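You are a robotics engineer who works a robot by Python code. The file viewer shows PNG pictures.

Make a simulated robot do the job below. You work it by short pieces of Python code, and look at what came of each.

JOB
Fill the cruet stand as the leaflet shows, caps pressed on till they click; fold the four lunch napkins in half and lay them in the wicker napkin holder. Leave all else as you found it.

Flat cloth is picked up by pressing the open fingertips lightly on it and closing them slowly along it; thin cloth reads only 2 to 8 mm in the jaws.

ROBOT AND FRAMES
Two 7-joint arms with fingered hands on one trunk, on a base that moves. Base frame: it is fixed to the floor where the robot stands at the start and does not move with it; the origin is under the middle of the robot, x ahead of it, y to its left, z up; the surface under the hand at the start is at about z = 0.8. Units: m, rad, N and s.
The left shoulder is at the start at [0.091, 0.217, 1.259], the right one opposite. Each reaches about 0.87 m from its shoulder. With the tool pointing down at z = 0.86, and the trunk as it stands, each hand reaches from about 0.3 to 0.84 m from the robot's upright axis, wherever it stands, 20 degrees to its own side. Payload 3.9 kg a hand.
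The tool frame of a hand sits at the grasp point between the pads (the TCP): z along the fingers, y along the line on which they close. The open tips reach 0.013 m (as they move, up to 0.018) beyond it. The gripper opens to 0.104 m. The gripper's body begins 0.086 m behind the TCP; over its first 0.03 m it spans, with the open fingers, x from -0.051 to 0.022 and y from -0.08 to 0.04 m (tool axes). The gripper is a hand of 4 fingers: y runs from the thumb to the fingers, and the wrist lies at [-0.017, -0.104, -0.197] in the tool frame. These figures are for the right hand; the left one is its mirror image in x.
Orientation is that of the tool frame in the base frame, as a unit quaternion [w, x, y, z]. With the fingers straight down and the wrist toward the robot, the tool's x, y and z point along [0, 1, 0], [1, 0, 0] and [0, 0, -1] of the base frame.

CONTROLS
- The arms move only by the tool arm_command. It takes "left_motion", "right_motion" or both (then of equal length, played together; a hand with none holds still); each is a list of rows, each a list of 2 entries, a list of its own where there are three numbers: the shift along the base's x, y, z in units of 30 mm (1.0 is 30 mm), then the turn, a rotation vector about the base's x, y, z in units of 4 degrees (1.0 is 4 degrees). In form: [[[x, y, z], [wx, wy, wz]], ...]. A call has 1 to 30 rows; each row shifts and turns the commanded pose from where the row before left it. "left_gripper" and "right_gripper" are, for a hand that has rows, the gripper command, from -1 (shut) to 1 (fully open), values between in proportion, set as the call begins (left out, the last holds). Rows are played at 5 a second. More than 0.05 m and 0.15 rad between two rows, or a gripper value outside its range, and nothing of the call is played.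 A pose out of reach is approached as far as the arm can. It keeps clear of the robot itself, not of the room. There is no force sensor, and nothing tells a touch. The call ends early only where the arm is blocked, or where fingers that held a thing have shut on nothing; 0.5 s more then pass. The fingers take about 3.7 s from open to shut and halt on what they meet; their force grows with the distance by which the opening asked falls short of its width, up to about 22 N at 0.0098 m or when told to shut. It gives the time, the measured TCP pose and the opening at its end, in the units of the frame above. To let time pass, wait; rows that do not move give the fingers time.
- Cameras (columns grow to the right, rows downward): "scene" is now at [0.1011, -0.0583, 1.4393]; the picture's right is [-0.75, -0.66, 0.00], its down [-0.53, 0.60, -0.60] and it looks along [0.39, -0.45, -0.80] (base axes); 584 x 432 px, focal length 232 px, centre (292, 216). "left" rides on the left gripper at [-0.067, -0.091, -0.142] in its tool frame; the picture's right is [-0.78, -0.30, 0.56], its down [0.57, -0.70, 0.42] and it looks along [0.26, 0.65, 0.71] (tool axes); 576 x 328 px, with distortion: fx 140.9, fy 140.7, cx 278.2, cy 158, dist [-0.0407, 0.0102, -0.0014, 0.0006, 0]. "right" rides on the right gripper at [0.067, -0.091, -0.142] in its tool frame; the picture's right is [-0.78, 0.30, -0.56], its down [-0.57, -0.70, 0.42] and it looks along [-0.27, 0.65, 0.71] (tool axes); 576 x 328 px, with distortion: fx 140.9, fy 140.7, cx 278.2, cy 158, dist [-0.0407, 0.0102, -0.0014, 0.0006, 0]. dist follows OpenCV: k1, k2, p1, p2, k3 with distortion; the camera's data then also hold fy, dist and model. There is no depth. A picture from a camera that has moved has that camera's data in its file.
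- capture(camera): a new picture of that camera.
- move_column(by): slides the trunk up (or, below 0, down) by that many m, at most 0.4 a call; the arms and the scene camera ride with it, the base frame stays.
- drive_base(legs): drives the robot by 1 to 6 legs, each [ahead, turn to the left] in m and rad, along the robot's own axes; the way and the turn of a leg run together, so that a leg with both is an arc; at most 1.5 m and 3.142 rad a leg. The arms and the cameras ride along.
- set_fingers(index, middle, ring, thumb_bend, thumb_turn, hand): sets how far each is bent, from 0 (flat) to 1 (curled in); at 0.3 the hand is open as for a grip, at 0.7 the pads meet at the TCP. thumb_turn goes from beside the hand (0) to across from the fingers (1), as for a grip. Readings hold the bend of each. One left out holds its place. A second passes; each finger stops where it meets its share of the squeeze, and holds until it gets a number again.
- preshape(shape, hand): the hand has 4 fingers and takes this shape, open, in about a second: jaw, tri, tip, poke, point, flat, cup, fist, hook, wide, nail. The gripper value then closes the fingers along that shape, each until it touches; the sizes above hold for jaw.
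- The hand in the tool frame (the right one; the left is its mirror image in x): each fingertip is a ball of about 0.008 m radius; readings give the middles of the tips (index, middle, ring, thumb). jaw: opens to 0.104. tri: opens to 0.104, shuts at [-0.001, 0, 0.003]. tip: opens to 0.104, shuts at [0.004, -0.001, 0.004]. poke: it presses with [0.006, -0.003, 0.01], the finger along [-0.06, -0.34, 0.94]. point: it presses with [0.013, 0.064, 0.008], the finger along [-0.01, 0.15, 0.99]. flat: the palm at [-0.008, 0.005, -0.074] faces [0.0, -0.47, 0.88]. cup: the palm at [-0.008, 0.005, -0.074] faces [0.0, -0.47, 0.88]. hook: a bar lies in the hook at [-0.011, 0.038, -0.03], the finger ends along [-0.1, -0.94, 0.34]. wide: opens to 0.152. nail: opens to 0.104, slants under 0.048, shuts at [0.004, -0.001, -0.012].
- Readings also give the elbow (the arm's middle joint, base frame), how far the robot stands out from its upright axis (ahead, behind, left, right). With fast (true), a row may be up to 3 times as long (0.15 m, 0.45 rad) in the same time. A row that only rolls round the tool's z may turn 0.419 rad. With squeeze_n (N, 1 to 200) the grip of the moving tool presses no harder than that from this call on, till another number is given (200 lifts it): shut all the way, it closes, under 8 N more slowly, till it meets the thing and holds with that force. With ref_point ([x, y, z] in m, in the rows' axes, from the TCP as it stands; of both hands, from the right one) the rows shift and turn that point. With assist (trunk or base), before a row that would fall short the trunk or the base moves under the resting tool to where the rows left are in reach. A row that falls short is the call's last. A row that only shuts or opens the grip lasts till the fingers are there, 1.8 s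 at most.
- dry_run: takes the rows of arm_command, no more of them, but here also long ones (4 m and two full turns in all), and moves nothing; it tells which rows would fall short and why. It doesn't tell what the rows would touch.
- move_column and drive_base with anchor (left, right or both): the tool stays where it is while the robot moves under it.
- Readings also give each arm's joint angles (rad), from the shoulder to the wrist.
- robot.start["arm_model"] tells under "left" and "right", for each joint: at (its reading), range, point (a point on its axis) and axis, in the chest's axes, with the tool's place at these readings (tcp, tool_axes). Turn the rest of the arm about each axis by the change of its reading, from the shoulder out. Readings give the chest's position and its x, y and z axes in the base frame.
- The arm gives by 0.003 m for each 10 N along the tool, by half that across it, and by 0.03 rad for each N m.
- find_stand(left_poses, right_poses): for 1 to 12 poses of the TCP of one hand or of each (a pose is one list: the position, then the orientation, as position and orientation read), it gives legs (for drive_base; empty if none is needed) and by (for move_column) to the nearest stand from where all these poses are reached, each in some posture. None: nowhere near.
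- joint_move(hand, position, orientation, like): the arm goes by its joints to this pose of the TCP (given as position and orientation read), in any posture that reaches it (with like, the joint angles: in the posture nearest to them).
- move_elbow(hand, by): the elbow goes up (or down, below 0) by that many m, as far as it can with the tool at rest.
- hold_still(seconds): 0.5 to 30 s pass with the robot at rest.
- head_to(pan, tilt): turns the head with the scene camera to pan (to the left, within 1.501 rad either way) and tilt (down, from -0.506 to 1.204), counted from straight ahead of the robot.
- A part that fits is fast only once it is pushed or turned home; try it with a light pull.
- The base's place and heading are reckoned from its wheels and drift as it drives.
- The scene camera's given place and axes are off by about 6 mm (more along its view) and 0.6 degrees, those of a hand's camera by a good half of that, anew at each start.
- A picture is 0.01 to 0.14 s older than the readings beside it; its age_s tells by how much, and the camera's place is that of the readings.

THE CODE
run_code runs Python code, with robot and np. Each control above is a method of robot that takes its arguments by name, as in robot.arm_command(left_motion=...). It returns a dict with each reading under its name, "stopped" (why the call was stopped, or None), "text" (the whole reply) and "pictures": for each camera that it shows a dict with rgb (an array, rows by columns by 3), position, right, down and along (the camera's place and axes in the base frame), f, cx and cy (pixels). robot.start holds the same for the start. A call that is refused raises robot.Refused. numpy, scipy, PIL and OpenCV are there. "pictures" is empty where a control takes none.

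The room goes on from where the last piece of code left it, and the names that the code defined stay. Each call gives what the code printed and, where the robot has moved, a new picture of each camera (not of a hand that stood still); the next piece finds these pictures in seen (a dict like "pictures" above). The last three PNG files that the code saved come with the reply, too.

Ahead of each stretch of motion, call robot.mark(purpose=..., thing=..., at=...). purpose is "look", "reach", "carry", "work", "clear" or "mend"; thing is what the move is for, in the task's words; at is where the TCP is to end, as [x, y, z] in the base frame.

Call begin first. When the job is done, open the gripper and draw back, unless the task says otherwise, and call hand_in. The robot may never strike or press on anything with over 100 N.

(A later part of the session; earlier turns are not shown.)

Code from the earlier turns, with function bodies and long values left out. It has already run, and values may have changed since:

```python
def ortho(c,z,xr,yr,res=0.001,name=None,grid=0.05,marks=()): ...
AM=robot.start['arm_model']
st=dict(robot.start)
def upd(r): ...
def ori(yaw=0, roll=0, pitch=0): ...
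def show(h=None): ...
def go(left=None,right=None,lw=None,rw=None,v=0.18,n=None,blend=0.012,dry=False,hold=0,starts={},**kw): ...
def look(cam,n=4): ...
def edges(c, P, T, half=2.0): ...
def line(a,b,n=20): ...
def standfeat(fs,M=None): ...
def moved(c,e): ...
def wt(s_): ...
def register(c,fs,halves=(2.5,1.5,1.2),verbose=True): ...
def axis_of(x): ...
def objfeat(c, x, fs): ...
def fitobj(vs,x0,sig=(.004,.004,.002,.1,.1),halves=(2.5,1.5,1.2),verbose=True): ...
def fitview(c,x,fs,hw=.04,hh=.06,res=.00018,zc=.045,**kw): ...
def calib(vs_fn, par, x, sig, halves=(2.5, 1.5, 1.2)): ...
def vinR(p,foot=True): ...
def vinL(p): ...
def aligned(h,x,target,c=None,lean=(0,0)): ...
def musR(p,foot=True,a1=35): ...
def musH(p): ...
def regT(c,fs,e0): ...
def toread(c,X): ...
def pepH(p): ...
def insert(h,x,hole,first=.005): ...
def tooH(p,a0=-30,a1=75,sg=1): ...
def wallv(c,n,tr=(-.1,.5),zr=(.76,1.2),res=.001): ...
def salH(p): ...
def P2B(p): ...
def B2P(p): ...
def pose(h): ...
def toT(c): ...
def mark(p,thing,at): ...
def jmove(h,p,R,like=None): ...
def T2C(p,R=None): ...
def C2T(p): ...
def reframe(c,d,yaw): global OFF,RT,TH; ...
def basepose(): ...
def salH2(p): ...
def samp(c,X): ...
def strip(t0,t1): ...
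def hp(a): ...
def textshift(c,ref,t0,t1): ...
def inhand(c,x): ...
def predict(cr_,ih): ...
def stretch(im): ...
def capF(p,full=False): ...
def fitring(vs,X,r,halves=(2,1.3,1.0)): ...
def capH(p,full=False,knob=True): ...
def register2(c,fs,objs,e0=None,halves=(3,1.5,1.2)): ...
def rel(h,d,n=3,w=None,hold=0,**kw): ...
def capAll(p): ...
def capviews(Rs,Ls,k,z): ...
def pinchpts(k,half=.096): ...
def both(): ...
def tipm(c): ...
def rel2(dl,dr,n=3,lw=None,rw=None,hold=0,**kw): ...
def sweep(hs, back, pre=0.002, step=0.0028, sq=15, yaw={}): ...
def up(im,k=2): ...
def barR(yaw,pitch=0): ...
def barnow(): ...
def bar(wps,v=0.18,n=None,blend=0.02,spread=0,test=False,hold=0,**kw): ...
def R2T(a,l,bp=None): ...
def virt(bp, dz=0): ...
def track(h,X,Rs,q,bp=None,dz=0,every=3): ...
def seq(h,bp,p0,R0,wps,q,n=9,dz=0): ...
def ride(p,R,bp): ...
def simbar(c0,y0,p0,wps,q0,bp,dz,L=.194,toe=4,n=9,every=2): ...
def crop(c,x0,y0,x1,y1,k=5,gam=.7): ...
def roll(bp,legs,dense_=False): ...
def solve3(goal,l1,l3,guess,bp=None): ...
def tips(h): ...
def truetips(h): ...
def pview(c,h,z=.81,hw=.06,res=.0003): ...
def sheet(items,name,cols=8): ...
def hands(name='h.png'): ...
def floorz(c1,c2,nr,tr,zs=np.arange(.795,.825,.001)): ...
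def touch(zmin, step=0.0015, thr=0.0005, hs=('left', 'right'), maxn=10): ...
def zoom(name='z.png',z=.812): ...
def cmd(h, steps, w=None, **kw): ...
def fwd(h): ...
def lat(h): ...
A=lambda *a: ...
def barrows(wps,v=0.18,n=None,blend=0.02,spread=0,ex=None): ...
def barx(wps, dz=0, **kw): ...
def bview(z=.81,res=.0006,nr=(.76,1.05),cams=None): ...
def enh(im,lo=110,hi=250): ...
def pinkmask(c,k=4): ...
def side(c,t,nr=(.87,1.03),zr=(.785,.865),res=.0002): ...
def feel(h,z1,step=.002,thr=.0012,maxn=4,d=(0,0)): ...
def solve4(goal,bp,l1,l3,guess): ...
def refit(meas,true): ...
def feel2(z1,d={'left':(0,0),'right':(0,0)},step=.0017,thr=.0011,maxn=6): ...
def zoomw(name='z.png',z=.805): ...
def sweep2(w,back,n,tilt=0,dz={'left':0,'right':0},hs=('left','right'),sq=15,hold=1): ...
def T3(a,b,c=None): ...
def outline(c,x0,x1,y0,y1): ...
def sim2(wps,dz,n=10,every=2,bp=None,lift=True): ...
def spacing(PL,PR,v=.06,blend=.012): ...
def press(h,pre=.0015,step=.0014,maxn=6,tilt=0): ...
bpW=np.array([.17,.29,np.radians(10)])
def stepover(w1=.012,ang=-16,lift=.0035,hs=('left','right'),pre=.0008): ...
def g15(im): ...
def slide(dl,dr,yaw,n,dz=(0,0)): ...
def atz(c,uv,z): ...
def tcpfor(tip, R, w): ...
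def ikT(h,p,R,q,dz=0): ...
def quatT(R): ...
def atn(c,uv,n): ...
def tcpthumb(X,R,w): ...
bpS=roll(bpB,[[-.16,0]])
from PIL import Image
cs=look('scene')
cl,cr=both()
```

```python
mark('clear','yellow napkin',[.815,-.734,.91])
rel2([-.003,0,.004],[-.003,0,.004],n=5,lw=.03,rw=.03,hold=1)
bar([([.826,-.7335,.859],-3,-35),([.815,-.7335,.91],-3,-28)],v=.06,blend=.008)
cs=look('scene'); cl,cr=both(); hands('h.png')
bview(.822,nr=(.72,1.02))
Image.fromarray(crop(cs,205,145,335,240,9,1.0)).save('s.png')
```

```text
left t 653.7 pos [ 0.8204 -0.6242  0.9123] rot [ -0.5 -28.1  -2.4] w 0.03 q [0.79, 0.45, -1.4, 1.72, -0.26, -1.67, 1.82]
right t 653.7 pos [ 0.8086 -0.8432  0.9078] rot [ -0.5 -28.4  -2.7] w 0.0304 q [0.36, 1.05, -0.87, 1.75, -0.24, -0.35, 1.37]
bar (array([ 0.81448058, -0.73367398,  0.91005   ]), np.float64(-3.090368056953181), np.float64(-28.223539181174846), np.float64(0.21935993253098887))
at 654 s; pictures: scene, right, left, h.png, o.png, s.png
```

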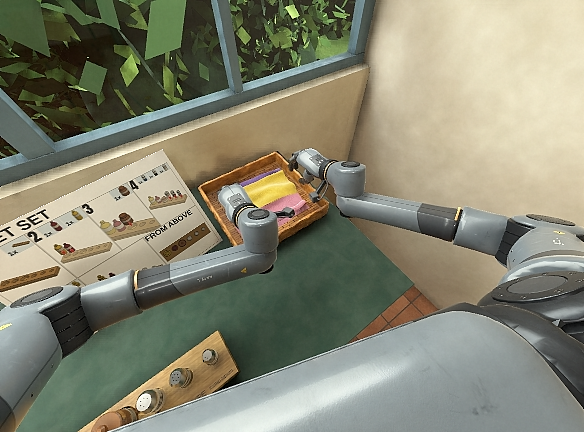

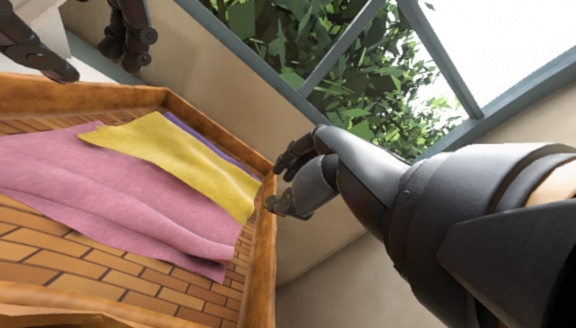

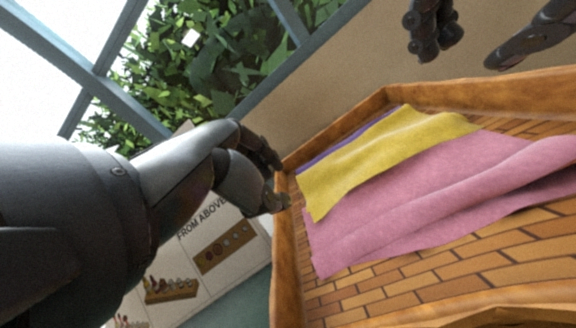

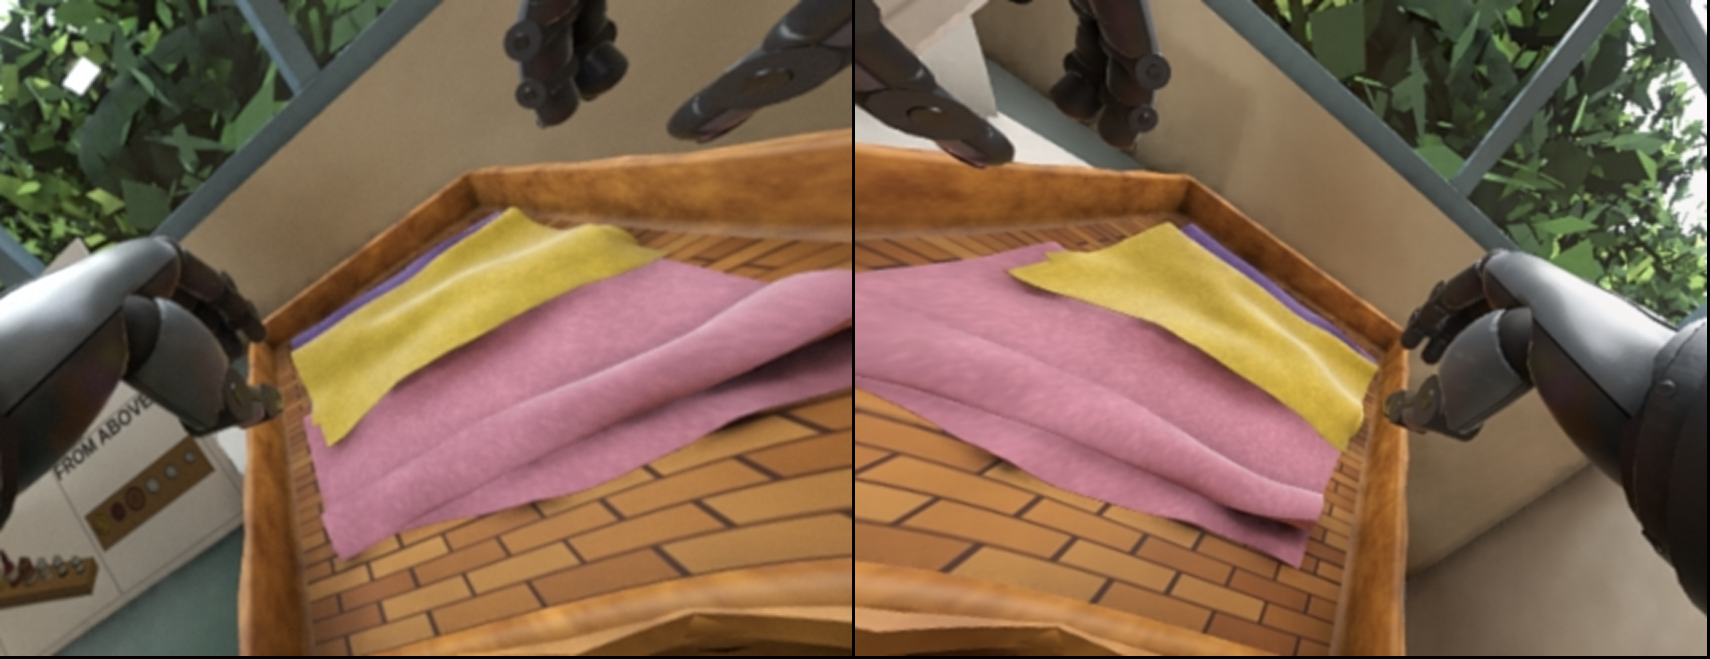

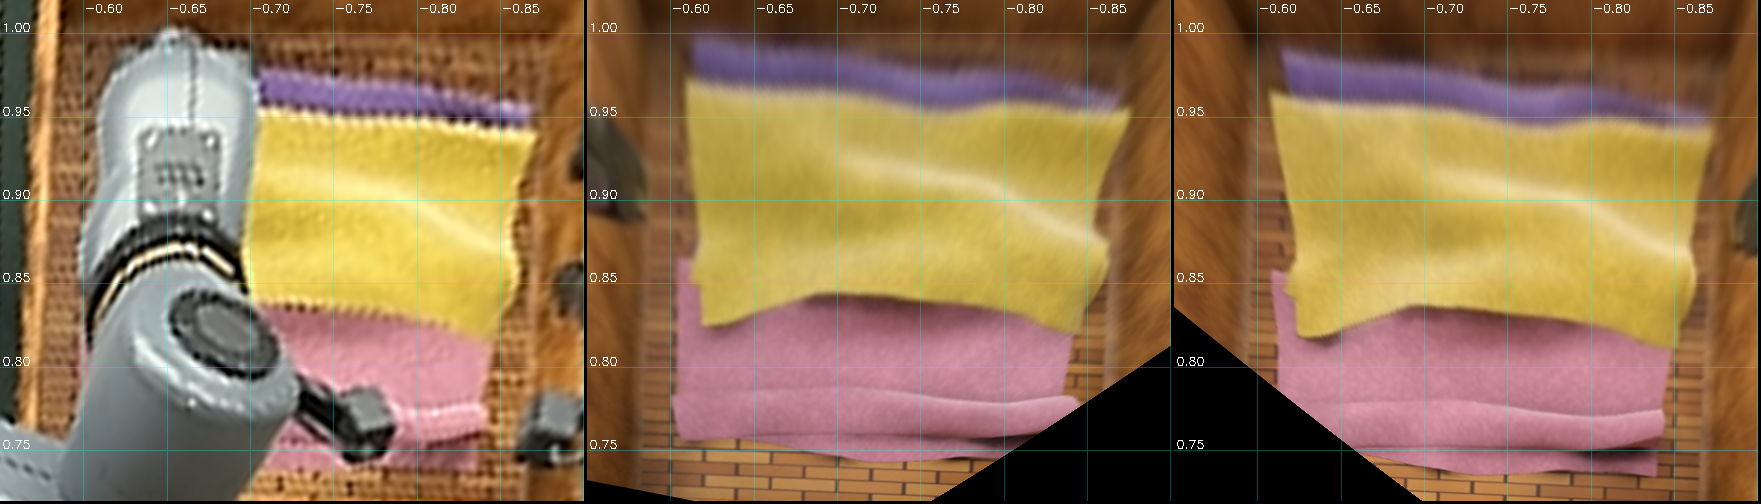

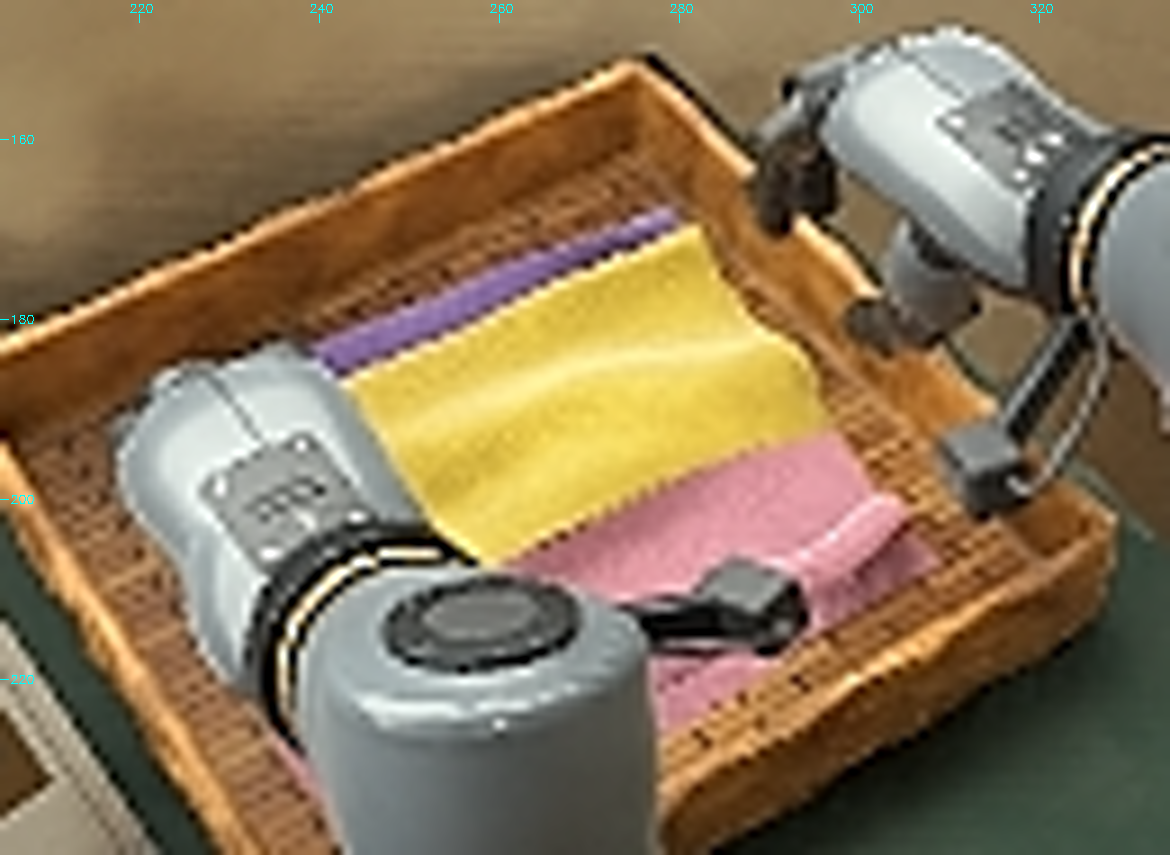

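```python
sheet([crop(cl,280,160,360,235,8,1),crop(cr,65,100,175,160,7,1),crop(cl,395,95,495,150,8,1),crop(cr,205,165,280,240,8,1)],'h.png',2)
```

```text
at 654 s; pictures: h.png
```

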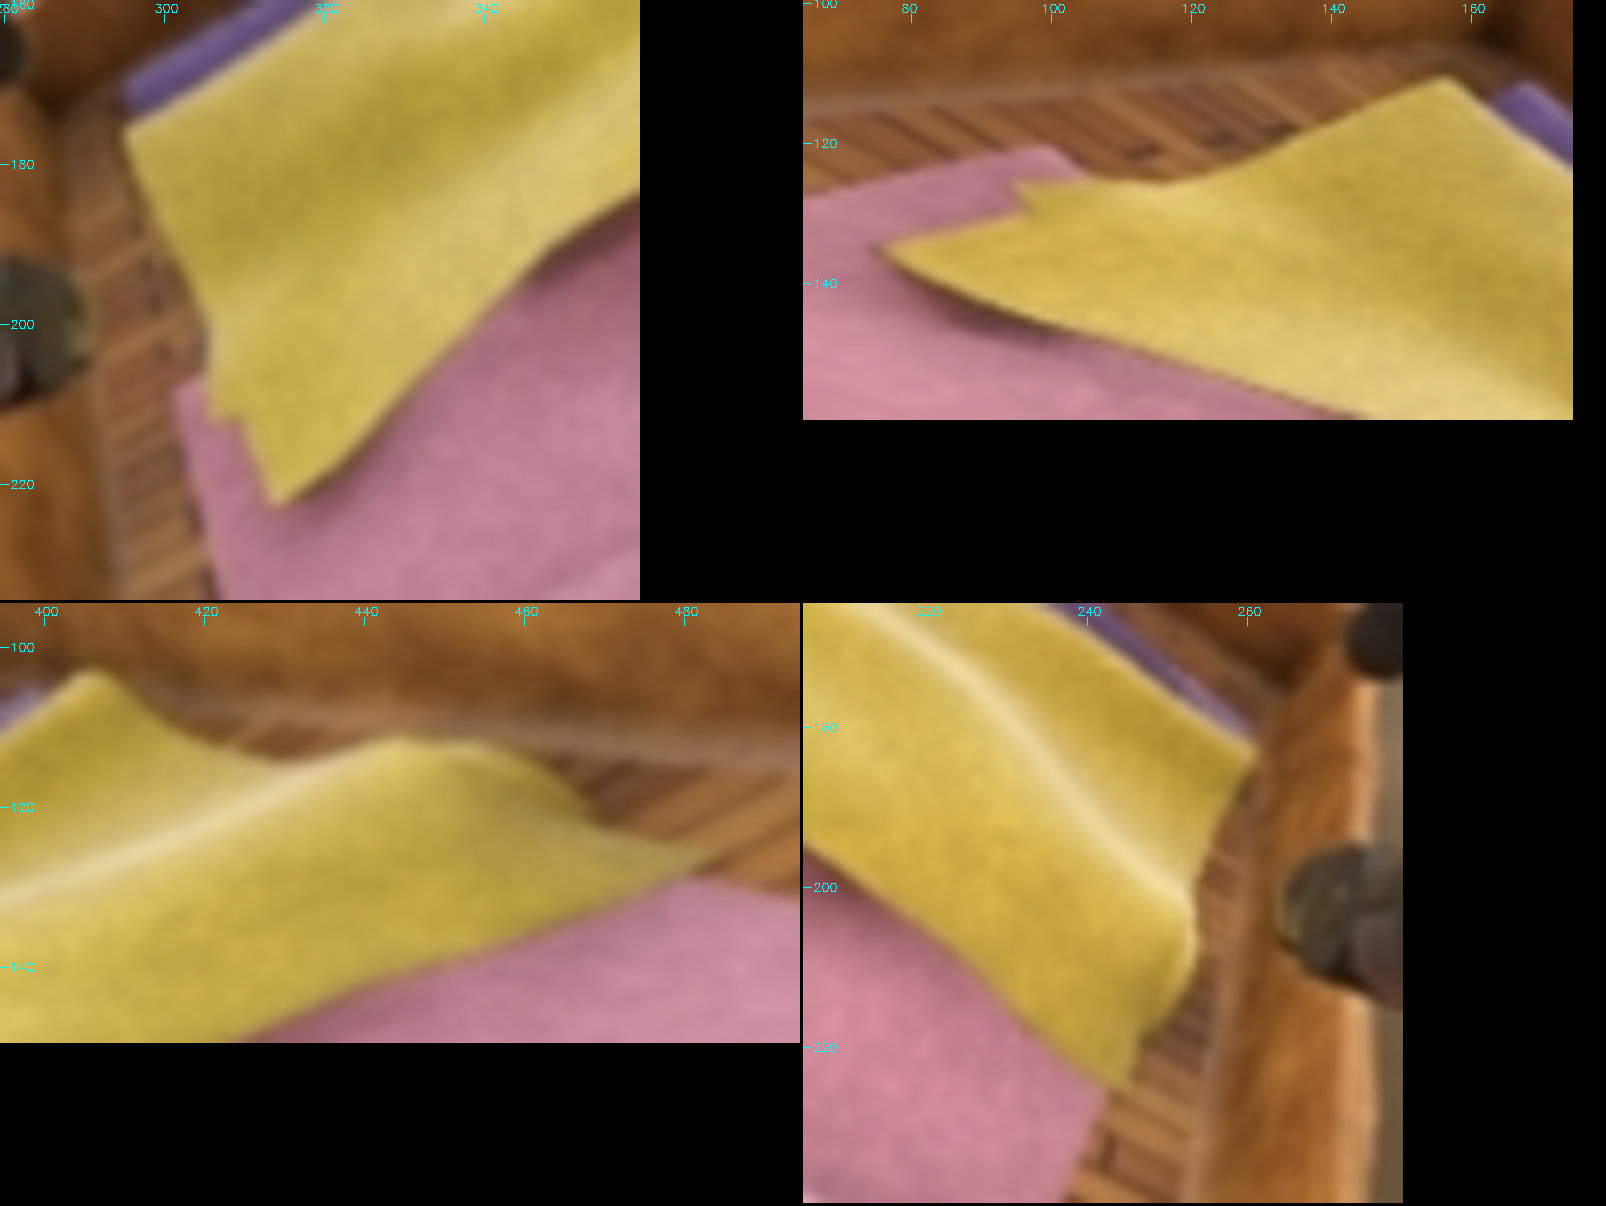

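```python
UL=T3((313.7,223.3),(75,135)); LL=T3((306,212.3),(94,126)); FL=T3((295,176),(156.5,111))
UR=T3((485,126.3),(244.5,226)); LR=T3((468.5,122.3),(247.3,218.3)); FR=T3((406.5,103.5),(261,183))
print(np.linalg.norm(UL-LL),np.linalg.norm(UR-LR),np.linalg.norm(UL-FL),np.linalg.norm(LL-FL),np.linalg.norm(UR-FR),np.linalg.norm(LR-FR))
```

```text
[ 0.8289 -0.616   0.8139] [[np.float64(0.6), np.float64(1.3)], [np.float64(2.1), np.float64(-1.1)]]
[ 0.8537 -0.6097  0.8164] [[np.float64(0.7), np.float64(1.3)], [np.float64(1.8), np.float64(-1.2)]]
[ 0.9551 -0.6132  0.8288] [[np.float64(0.6), np.float64(0.8)], [np.float64(0.8), np.float64(-0.9)]]
[ 0.832  -0.8623  0.802 ] [[np.float64(2.7), np.float64(1.6)], [np.float64(0.8), np.float64(-1.6)]]
[ 0.8484 -0.8641  0.8034] [[np.float64(2.2), np.float64(1.4)], [np.float64(0.8), np.float64(-1.4)]]
[ 0.9488 -0.8746  0.82  ] [[np.float64(0.8), np.float64(0.8)], [np.float64(0.5), np.float64(-0.8)]]
0.02570953130650192 0.016557777628655443 0.12710739553621572 0.10221531196449966 0.11881721255777718 0.1023033235041755
at 654 s; pictures: none, as the robot has not moved
```

```python
print(basepose(),bpW,bpS,st['chest_position'] if 'chest_position' in st else [k for k in st])
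legs=solve4(bpW,basepose(),-.25,.05,[-1.2,-.5,1.7]); print(legs)
```

```text
[ 0.28784483 -0.42526644 -0.36871689] [0.17       0.29       0.17453293] [ 0.14964918 -0.36527678 -0.34906585] ['stopped', 'text', 'time', 'left_position', 'left_orientation', 'left_width', 'left_shape', 'left_bend', 'left_fingertips', 'left_joint angles', 'left_elbow', 'right_position', 'right_orientation', 'right_width', 'right_shape', 'right_bend', 'right_fingertips', 'right_joint angles', 'right_elbow', 'trunk travel left (down, up)', 'robot x, y, heading', 'stands out', 'chest position', 'chest axes', 'head pan, tilt', 'pictures', 'arm_model', "left joints allow a turn about the tool's z of", "right joints allow a turn about the tool's z of", 'stopped in row 4 (left hand)', 'stopped in row 2 (left hand)', 'taken', 'stopped in row 7 (right hand)', 'cut short']
[[-0.25, -1.1733283454080339], [-0.5507181978367255, 0.0], [0.05, 1.716578164528582]]
at 654 s; pictures: none, as the robot has not moved
```

```python
bp0=basepose(); D=roll(bp0,legs,True)
def rel_b(p,bp): 
    d=np.array(p[:2])-bp[:2]; return np.array([d[0]*np.cos(bp[2])+d[1]*np.sin(bp[2]),-d[0]*np.sin(bp[2])+d[1]*np.cos(bp[2])])
rl,rr=rel_b(pose('left')[0],bp0),rel_b(pose('right')[0],bp0); el,er=rel_b(B2P(st['left_elbow']),bp0),rel_b(B2P(st['right_elbow']),bp0)
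print(st['stands out'],st['chest position'],st['trunk travel left (down, up)'],st['left_elbow'],st['right_elbow'],st['head pan, tilt'])
for b in D[::4]: print(b.round(2),'L',R2T(*rl,b).round(2),'R',R2T(*rr,b).round(2),'eR',R2T(*er,b).round(2),'legs',np.hypot(*(b[:2]-[.47,.53])).round(2),np.hypot(*(b[:2]-[.44,-.85])).round(2))
```

```text
[0.68, 0.24, 0.35, 0.53] [0.1053, -0.5015, 1.2448] [-0.698, 0.242] [0.5219, -0.4961, 1.063] [-0.0889, -0.9501, 1.1038] [-0.298, 0.948]
[ 0.29 -0.43 -0.37] L [ 0.82 -0.62] R [ 0.81 -0.84] eR [ 0.29 -0.92] legs 0.97 0.45
[ 0.24 -0.4  -0.6 ] L [ 0.72 -0.72] R [ 0.65 -0.93] eR [ 0.13 -0.88] legs 0.96 0.49
[ 0.21 -0.37 -0.84] L [ 0.59 -0.79] R [ 0.48 -0.98] eR [-0.01 -0.81] legs 0.94 0.53
[ 0.18 -0.33 -1.07] L [ 0.45 -0.82] R [ 0.3  -0.98] eR [-0.14 -0.7 ] legs 0.91 0.58
[ 0.16 -0.28 -1.31] L [ 0.31 -0.83] R [ 0.13 -0.95] eR [-0.24 -0.57] legs 0.87 0.63
[ 0.15 -0.23 -1.54] L [ 0.17 -0.8 ] R [-0.03 -0.87] eR [-0.3  -0.42] legs 0.83 0.68
[ 0.15 -0.12 -1.54] L [ 0.17 -0.69] R [-0.04 -0.76] eR [-0.3  -0.31] legs 0.73 0.78
[ 0.15 -0.01 -1.54] L [ 0.17 -0.58] R [-0.04 -0.65] eR [-0.31 -0.2 ] legs 0.63 0.89
[ 0.14  0.1  -1.54] L [ 0.16 -0.47] R [-0.04 -0.54] eR [-0.31 -0.09] legs 0.54 0.99
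[ 0.14  0.21 -1.54] L [ 0.16 -0.36] R [-0.04 -0.43] eR [-0.31  0.02] legs 0.46 1.1
[ 0.14  0.32 -1.54] L [ 0.16 -0.25] R [-0.05 -0.32] eR [-0.32  0.13] legs 0.4 1.21
[ 0.14  0.31 -1.2 ] L [ 0.35 -0.22] R [ 0.18 -0.36] eR [-0.22 -0.02] legs 0.4 1.2
[ 0.14  0.3  -0.86] L [ 0.52 -0.13] R [ 0.41 -0.31] eR [-0.08 -0.13] legs 0.4 1.19
[ 0.15  0.29 -0.51] L [0.65 0.02] R [ 0.61 -0.19] eR [ 0.08 -0.19] legs 0.4 1.18
[ 0.16  0.29 -0.17] L [0.72 0.2 ] R [ 0.75 -0.02] eR [ 0.26 -0.19] legs 0.39 1.17
[0.17 0.29 0.17] L [0.73 0.4 ] R [0.83 0.2 ] eR [ 0.42 -0.13] legs 0.38 1.17
at 654 s; pictures: none, as the robot has not moved
```

```python
mark('reach','white napkin',[.78,.30,1.05])
upd(robot.move_column(by=.14)); show()
r=upd(robot.drive_base(legs=legs)); print(r['stopped'],basepose()); show()
upd(robot.head_to(pan=0.0,tilt=1.0))
cs=look('scene'); cl,cr=both()
Image.fromarray(cs['rgb']).resize((1168,864),Image.BICUBIC).save('s.png')
sheet([ortho(c,.802,(.38,1.06),(-.2,.62),.0013,grid=.05) for c in (cs,cl,cr)],'o.png',3)
```

```text
left t 656.0 pos [ 0.8207 -0.6249  1.0515] rot [ -0.5 -28.1  -2.4] w 0.03 q [0.79, 0.45, -1.4, 1.71, -0.26, -1.67, 1.82]
right t 656.0 pos [ 0.8083 -0.843   1.0474] rot [ -0.5 -28.4  -2.7] w 0.0304 q [0.37, 1.06, -0.89, 1.74, -0.26, -0.35, 1.41]
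None [0.17615899 0.27821384 0.18328311]
left t 666.3 pos [0.7297 0.3851 1.0522] rot [  7.2 -27.4  28.5] w 0.03 q [0.79, 0.45, -1.4, 1.71, -0.26, -1.67, 1.82]
right t 666.3 pos [0.8339 0.1925 1.0485] rot [  7.2 -27.6  28.2] w 0.0304 q [0.38, 1.06, -0.89, 1.75, -0.25, -0.35, 1.4]
at 668 s; pictures: scene, right, left, s.png, o.png
```

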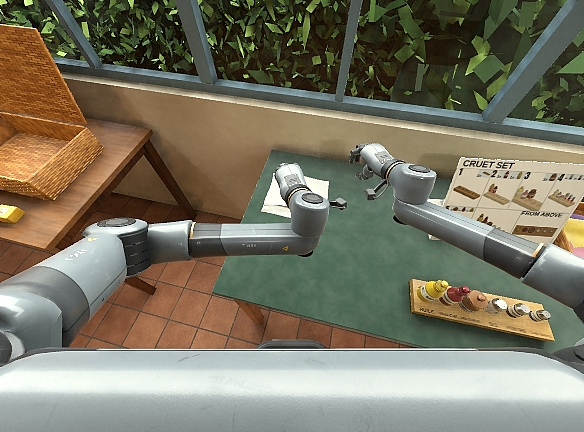

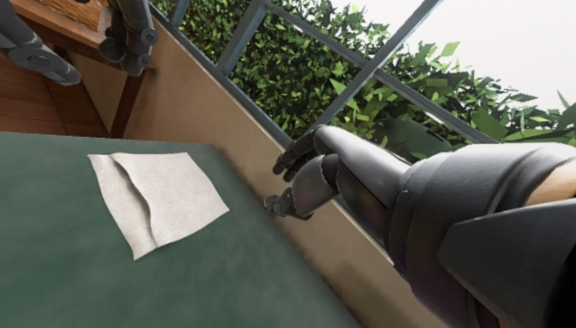

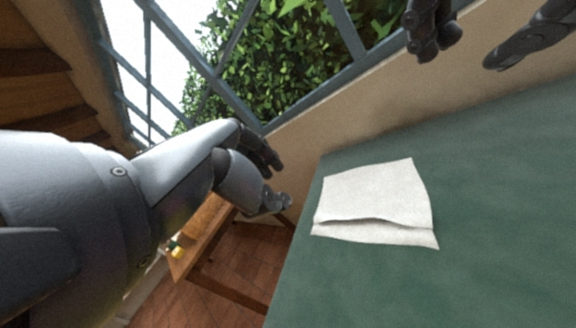

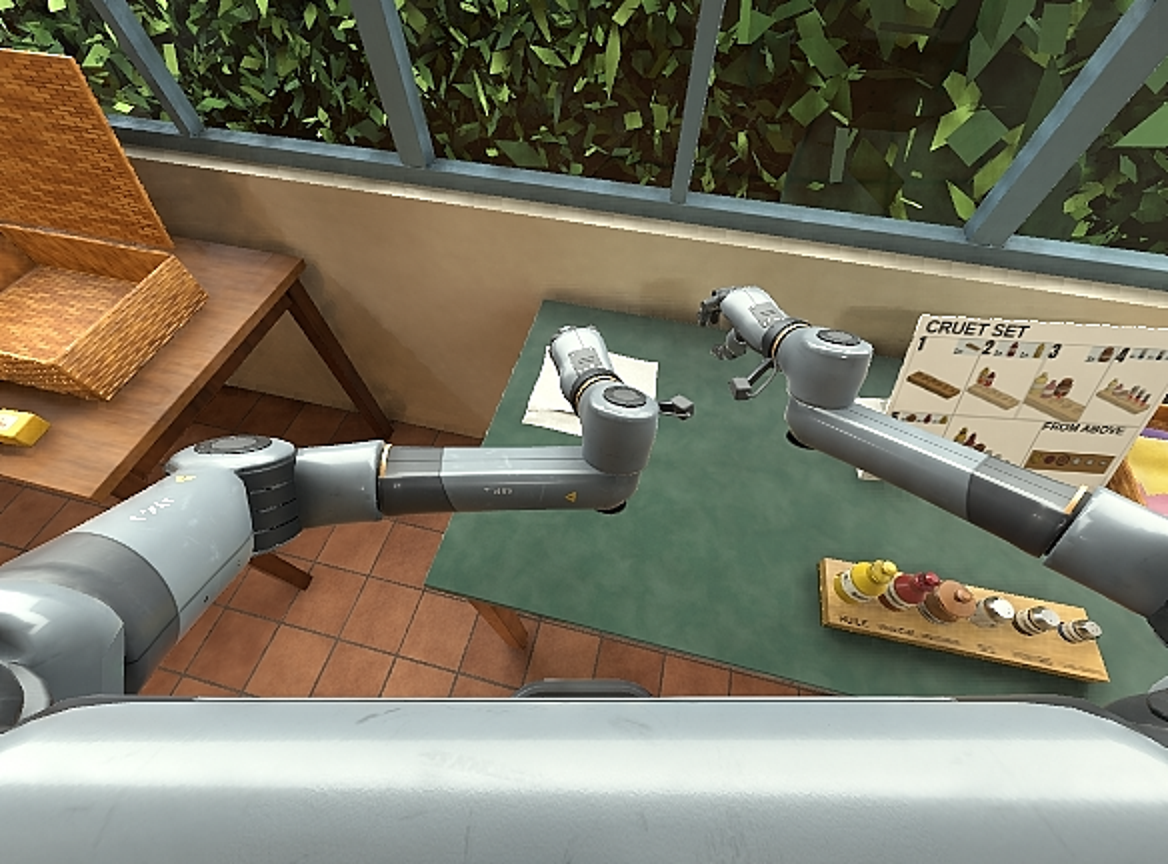

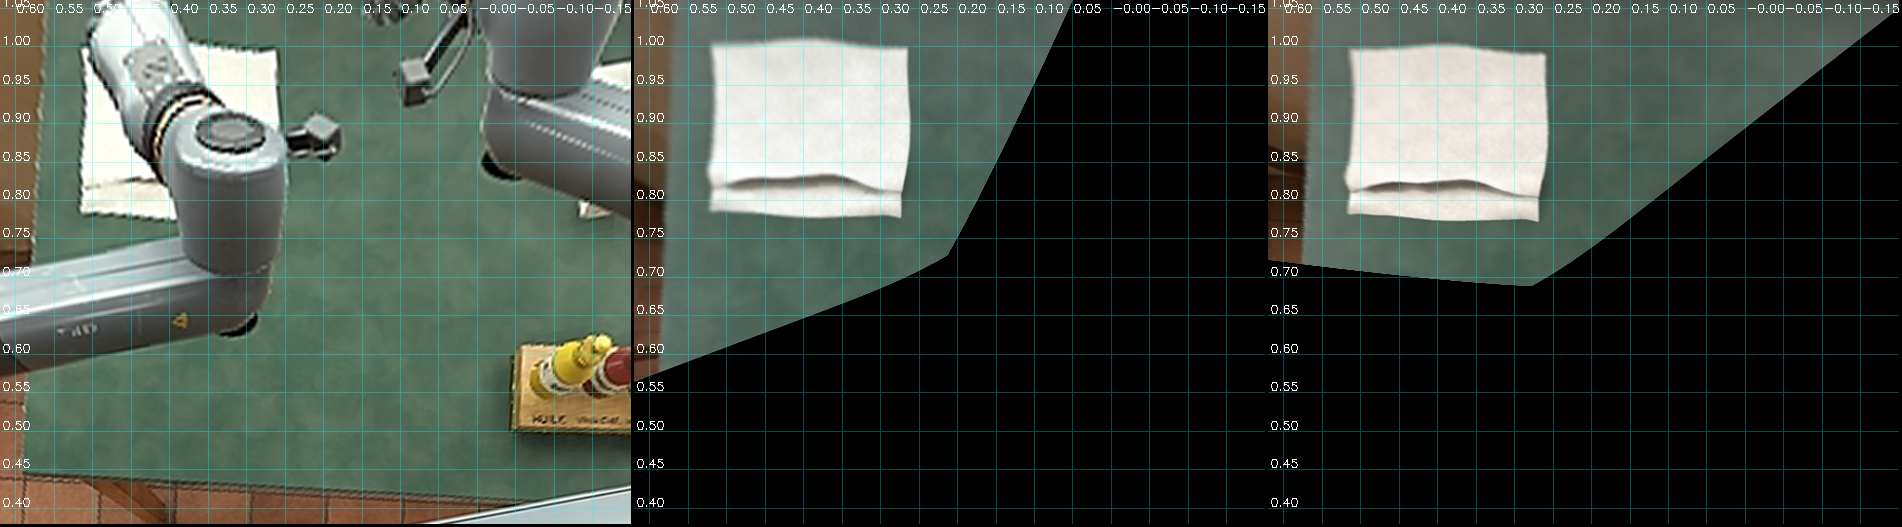

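```python
refit([(.777,-.135),(.5,-.048),(.442,.53)],[(.783,-.125),(.5,-.036),(.437,.541)])
cs=look('scene'); cl,cr=both(); print(basepose()); show()
sheet([crop(cl,300,150,450,260,6,2),crop(cr,75,140,240,270,5,2)],'h.png',2)
sheet([g15(ortho(c,.803,(.72,1.02),(.24,.57),.0005,grid=.02)) for c in (cl,cr)],'o.png',2)
```

```text
shift [0.0003 0.011 ] yaw 0.58 res [[-0.0032, 0.0031], [0.002, -0.0017], [0.0012, -0.0013]]
[0.17487465 0.28520705 0.19135919]
left t 667.5 pos [0.7276 0.3968 1.052 ] rot [  7.3 -27.4  29.1] w 0.03 q [0.79, 0.45, -1.4, 1.71, -0.26, -1.67, 1.82]
right t 667.5 pos [0.8336 0.2057 1.0482] rot [  7.5 -27.5  28.7] w 0.0304 q [0.38, 1.06, -0.89, 1.75, -0.25, -0.35, 1.4]
at 668 s; pictures: h.png, o.png
```

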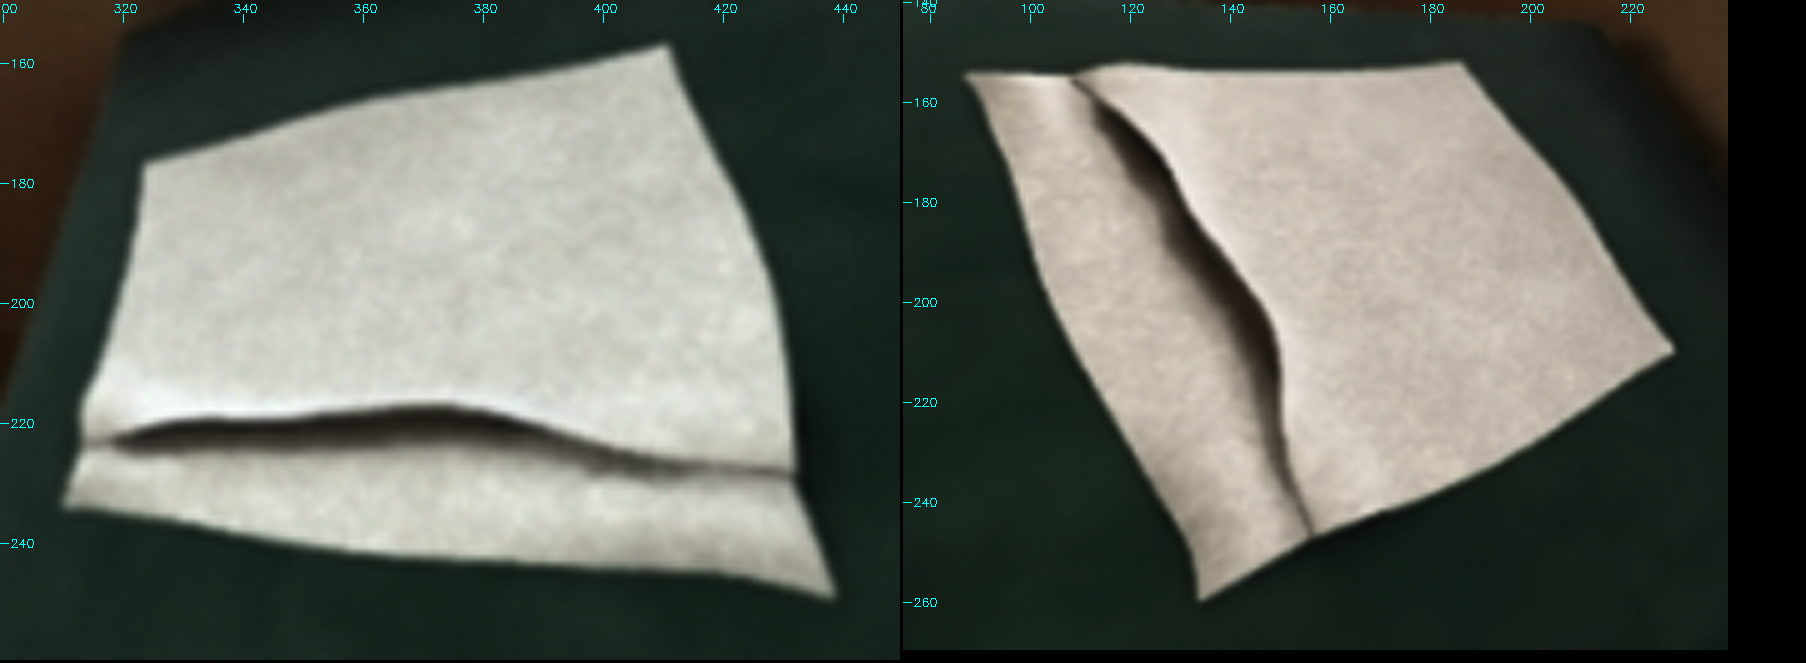

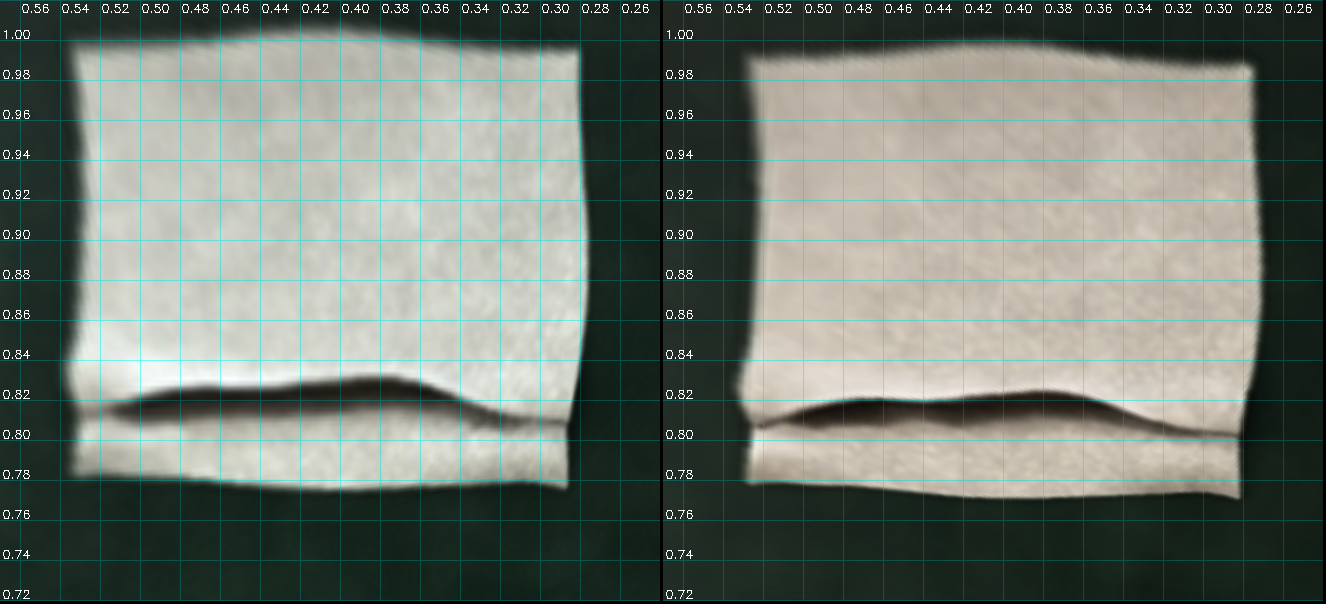

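```python
R0=ori(0,0,-1.5)
PL=tcpthumb([.791-.007,.510,.84],R0,.056); PR=tcpthumb([.788-.007,.306,.836],R0,.056); print(PL,PR)
d=go(left=[(PL+[-.01,0,.08],R0),(PL,R0)],right=[(PR+[-.01,0,.08],R0),(PR,R0)],dry=True)
for h,P in(('left',PL),('right',PR)):
    q=st[h+'_joint angles']
    for X,R in((P,R0),(P+[.02,0,-.03],R0),(P+[-.06,0,-.03],ori(0,0,8)),(P+[-.16,0,-.03],ori(0,0,8)),(P+[-.26,0,-.03],ori(0,0,8))):
        q,e=ikT(h,X,R,q); print(h,X.round(3),q.round(2),round(e,4))
print(np.array(AM['left']['range']).round(2).tolist(),np.array(AM['right']['range']).round(2).tolist())
```

```text
[0.81593668 0.51       0.84283698] [0.81293668 0.306      0.83883698]
DRY 10 every row is in reach
left fingertips at the last pose, as now bent (base frame): [[0.976, 0.119, 0.84], [0.983, 0.137, 0.841], [0.963, 0.167, 0.897], [0.936, 0.146, 0.839]]
right fingertips at the last pose, as now bent (base frame): [[0.897, -0.051, 0.835], [0.889, -0.069, 0.836], [0.853, -0.073, 0.893], [0.851, -0.04, 0.835]]
left [0.816 0.51  0.843] [ 0.87  0.43 -1.52  0.89  0.42 -0.45  1.25] 0.0
left [0.836 0.51  0.813] [ 0.92  0.12 -1.72  0.36  0.84 -0.23  1.01] 0.0
left [0.756 0.51  0.813] [ 0.9   0.51 -1.66  1.05  0.62 -0.53  1.22] 0.0
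left [0.656 0.51  0.813] [ 0.72  0.76 -1.6   1.48  0.26 -0.67  1.44] 0.0
left [0.556 0.51  0.813] [ 0.54  0.93 -1.59  1.75 -0.01 -0.76  1.58] 0.0
right [0.813 0.306 0.839] [ 0.58  0.33 -1.08  1.04  0.   -0.87  1.4 ] 0.0
right [0.833 0.306 0.809] [ 0.66  0.22 -1.11  0.74  0.02 -0.7   1.44] 0.0
right [0.753 0.306 0.809] [ 0.52  0.35 -1.09  1.13  0.14 -0.95  1.33] 0.0
right [0.653 0.306 0.809] [ 0.32  0.44 -1.14  1.46 -0.04 -1.1   1.46] 0.0
right [0.553 0.306 0.809] [ 0.14  0.49 -1.22  1.66 -0.23 -1.21  1.57] 0.0
[[-1.15, 2.97], [-0.4, 2.57], [-2.57, 2.57], [0.03, 2.51], [-2.86, 2.86], [-2.01, 2.01], [-3.0, 3.0]] [[-1.15, 2.97], [-0.4, 2.57], [-2.57, 2.57], [0.03, 2.51], [-2.86, 2.86], [-2.01, 2.01], [-3.0, 3.0]]
at 668 s; pictures: scene
```

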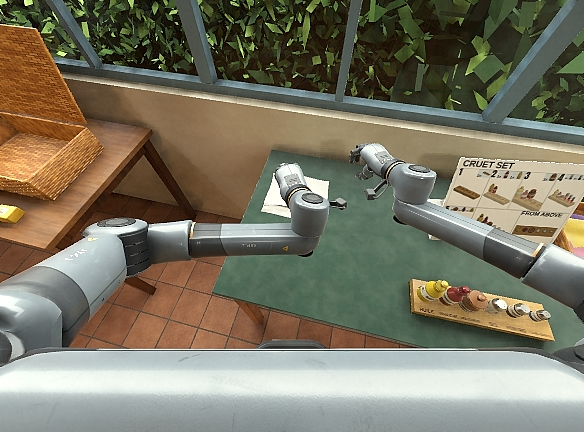

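```python
for dz in(-.08,-.12):
  for h,P in(('left',PL),('right',PR)):
    q=st[h+'_joint angles']
    for X,R in((P,R0),(P+[.02,0,-.03],R0),(P+[-.06,0,-.03],ori(0,0,8)),(P+[-.16,0,-.03],ori(0,0,8)),(P+[-.26,0,-.03],ori(0,0,8))):
        q,e=ikT(h,X,R,q,dz); print(dz,h,X.round(3),q.round(2),round(e,4))
print(st['chest position'])
```

```text
-0.08 left [0.816 0.51  0.843] [ 0.9   0.62 -1.39  1.26  0.48 -0.67  1.15] 0.0
-0.08 left [0.836 0.51  0.813] [ 0.91  0.49 -1.42  1.02  0.52 -0.57  1.1 ] 0.0
-0.08 left [0.756 0.51  0.813] [ 0.88  0.68 -1.44  1.38  0.62 -0.76  1.1 ] 0.0
-0.08 left [0.656 0.51  0.813] [ 0.7   0.9  -1.43  1.77  0.37 -0.86  1.28] 0.0
-0.08 left [0.556 0.51  0.813] [ 0.51  1.07 -1.45  2.04  0.12 -0.92  1.42] 0.0
-0.08 right [0.813 0.306 0.839] [ 0.61  0.48 -1.04  1.36  0.11 -1.08  1.34] 0.0
-0.08 right [0.833 0.306 0.809] [ 0.65  0.41 -1.07  1.17  0.12 -0.96  1.35] 0.0
-0.08 right [0.753 0.306 0.809] [ 0.54  0.49 -1.05  1.45  0.23 -1.17  1.3 ] 0.0
-0.08 right [0.653 0.306 0.809] [ 0.36  0.56 -1.12  1.75  0.06 -1.3   1.43] 0.0
-0.08 right [0.553 0.306 0.809] [ 0.2   0.59 -1.23  1.95 -0.13 -1.41  1.55] 0.0
-0.12 left [0.816 0.51  0.843] [ 0.9   0.68 -1.32  1.38  0.52 -0.77  1.09] 0.0
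-0.12 left [0.836 0.51  0.813] [ 0.92  0.57 -1.34  1.18  0.54 -0.67  1.06] 0.0
-0.12 left [0.756 0.51  0.813] [ 0.88  0.74 -1.35  1.5   0.65 -0.86  1.05] 0.0
-0.12 left [0.656 0.51  0.813] [ 0.7   0.96 -1.35  1.88  0.43 -0.94  1.23] 0.0
-0.12 left [0.556 0.51  0.813] [ 0.51  1.14 -1.38  2.16  0.19 -0.99  1.37] 0.0
-0.12 right [0.813 0.306 0.839] [ 0.64  0.54 -1.03  1.49  0.17 -1.17  1.32] 0.0
-0.12 right [0.833 0.306 0.809] [ 0.66  0.48 -1.05  1.32  0.17 -1.06  1.32] 0.0
-0.12 right [0.753 0.306 0.809] [ 0.57  0.54 -1.03  1.58  0.28 -1.26  1.3 ] 0.0
-0.12 right [0.653 0.306 0.809] [ 0.4   0.61 -1.1   1.87  0.12 -1.4   1.43] 0.0
-0.12 right [0.553 0.306 0.809] [ 0.25  0.63 -1.23  2.08 -0.08 -1.52  1.54] 0.0
[0.2784, 0.1901, 1.3856]
at 668 s; pictures: none, as the robot has not moved
```

```python
mark('reach','white napkin',(PL+PR)/2-[0,0,.012])
upd(robot.move_column(by=-.08))
PL=tcpthumb([.791-.007,.510,.828],R0,.056); PR=tcpthumb([.788-.007,.306,.824],R0,.056)
WL=[(PL+[-.005,-.003,.05],R0),(PL,R0)]; WR=[(PR+[0,0,.05],R0),(PR,R0)]
print(spacing(WL,WR,v=.14))
go(left=WL,right=WR,lw=.056,rw=.056,v=.14)
cl,cr=both(); hands('h.png')
sheet([g15(pview(c,h,.803,hw=.075)) for h in('left','right') for c in(cl,cr)],'o.png',4)
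for h in('left','right'): print(truetips(h).round(4).tolist())
```

```text
[0.2166, 0.2126, 0.2076, 0.2038, 0.2015, 0.2005, 0.2009, 0.2024, 0.2035, 0.2041]
left t 671.6 pos [0.8165 0.5095 0.8301] rot [-0.2 -1.6 -0. ] w 0.0544 q [0.89, 0.6, -1.4, 1.21, 0.46, -0.64, 1.16]
right t 671.6 pos [0.8133 0.307  0.8256] rot [ 0.  -1.4 -0.1] w 0.0536 q [0.68, 0.52, -1.18, 1.34, 0.17, -1.03, 1.45]
[[0.8601, 0.4995, 0.8269], [0.8593, 0.521, 0.8276], [0.786, 0.5096, 0.8259]]
[[0.8554, 0.317, 0.823], [0.8569, 0.2958, 0.8223], [0.7842, 0.3069, 0.8221]]
at 672 s; pictures: scene, right, left, h.png
```

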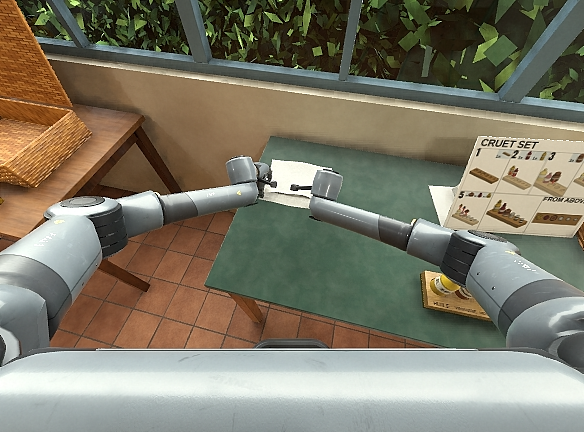

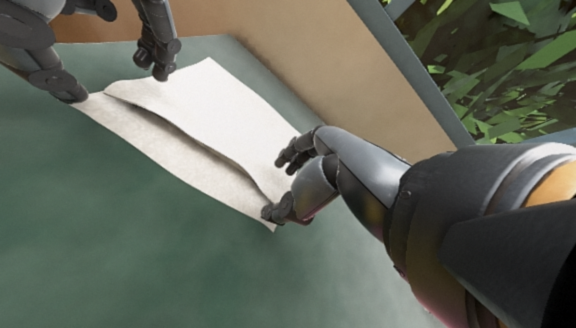

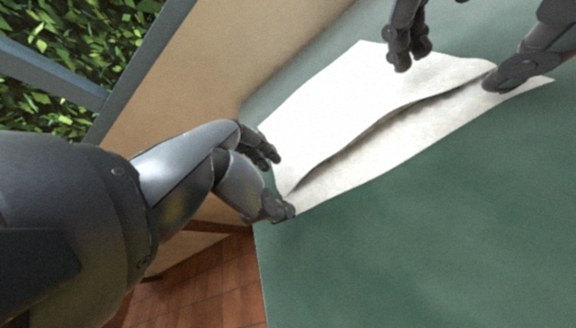

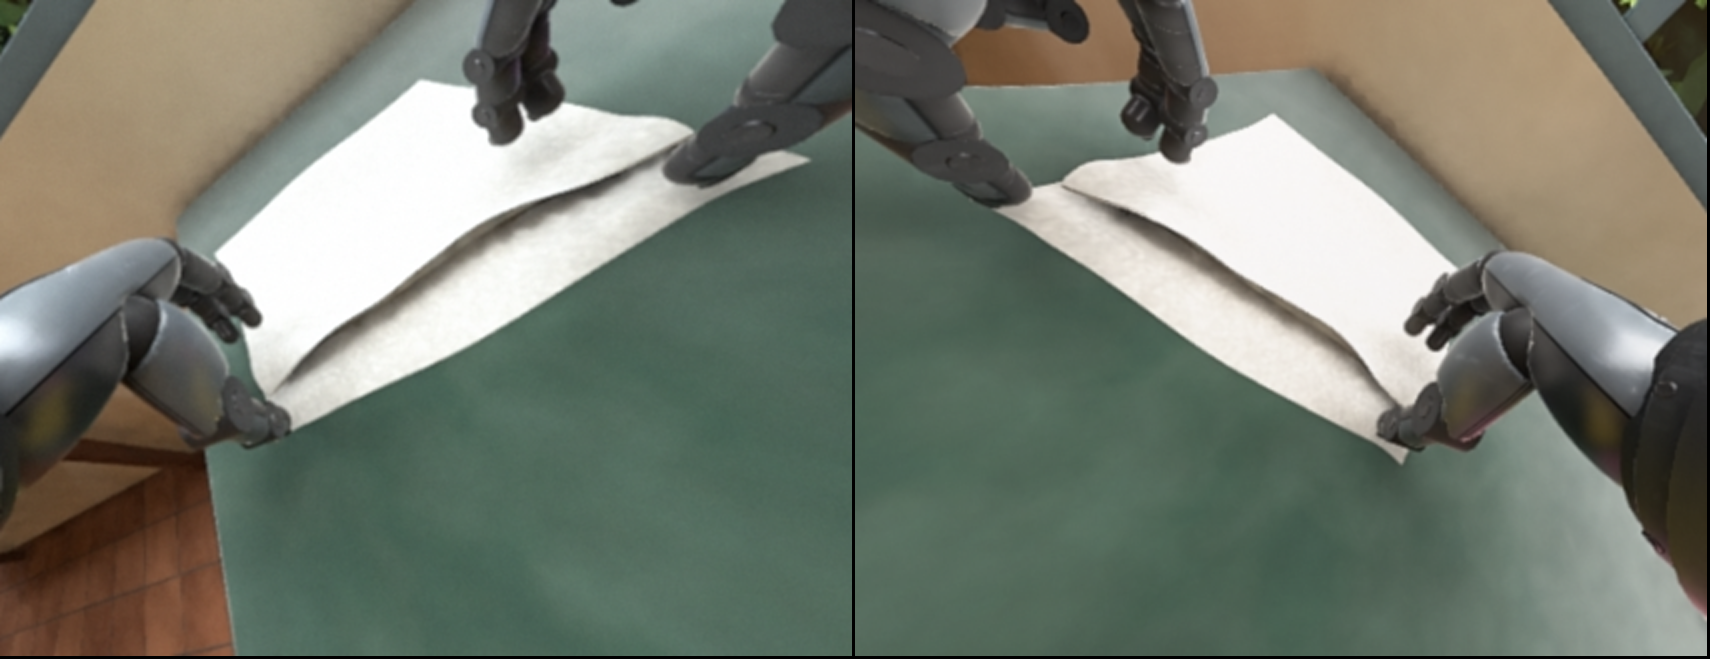

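```python
sheet([g15(pview(c,h,.803,hw=.06,res=.0003)) for h in('left','right') for c in(cl,cr)],'o.png',4)
sheet([crop(cl,440,20,576,130,6,1.5),crop(cr,20,20,180,130,6,1.5)],'h.png',2)
```

```text
at 672 s; pictures: o.png, h.png
```

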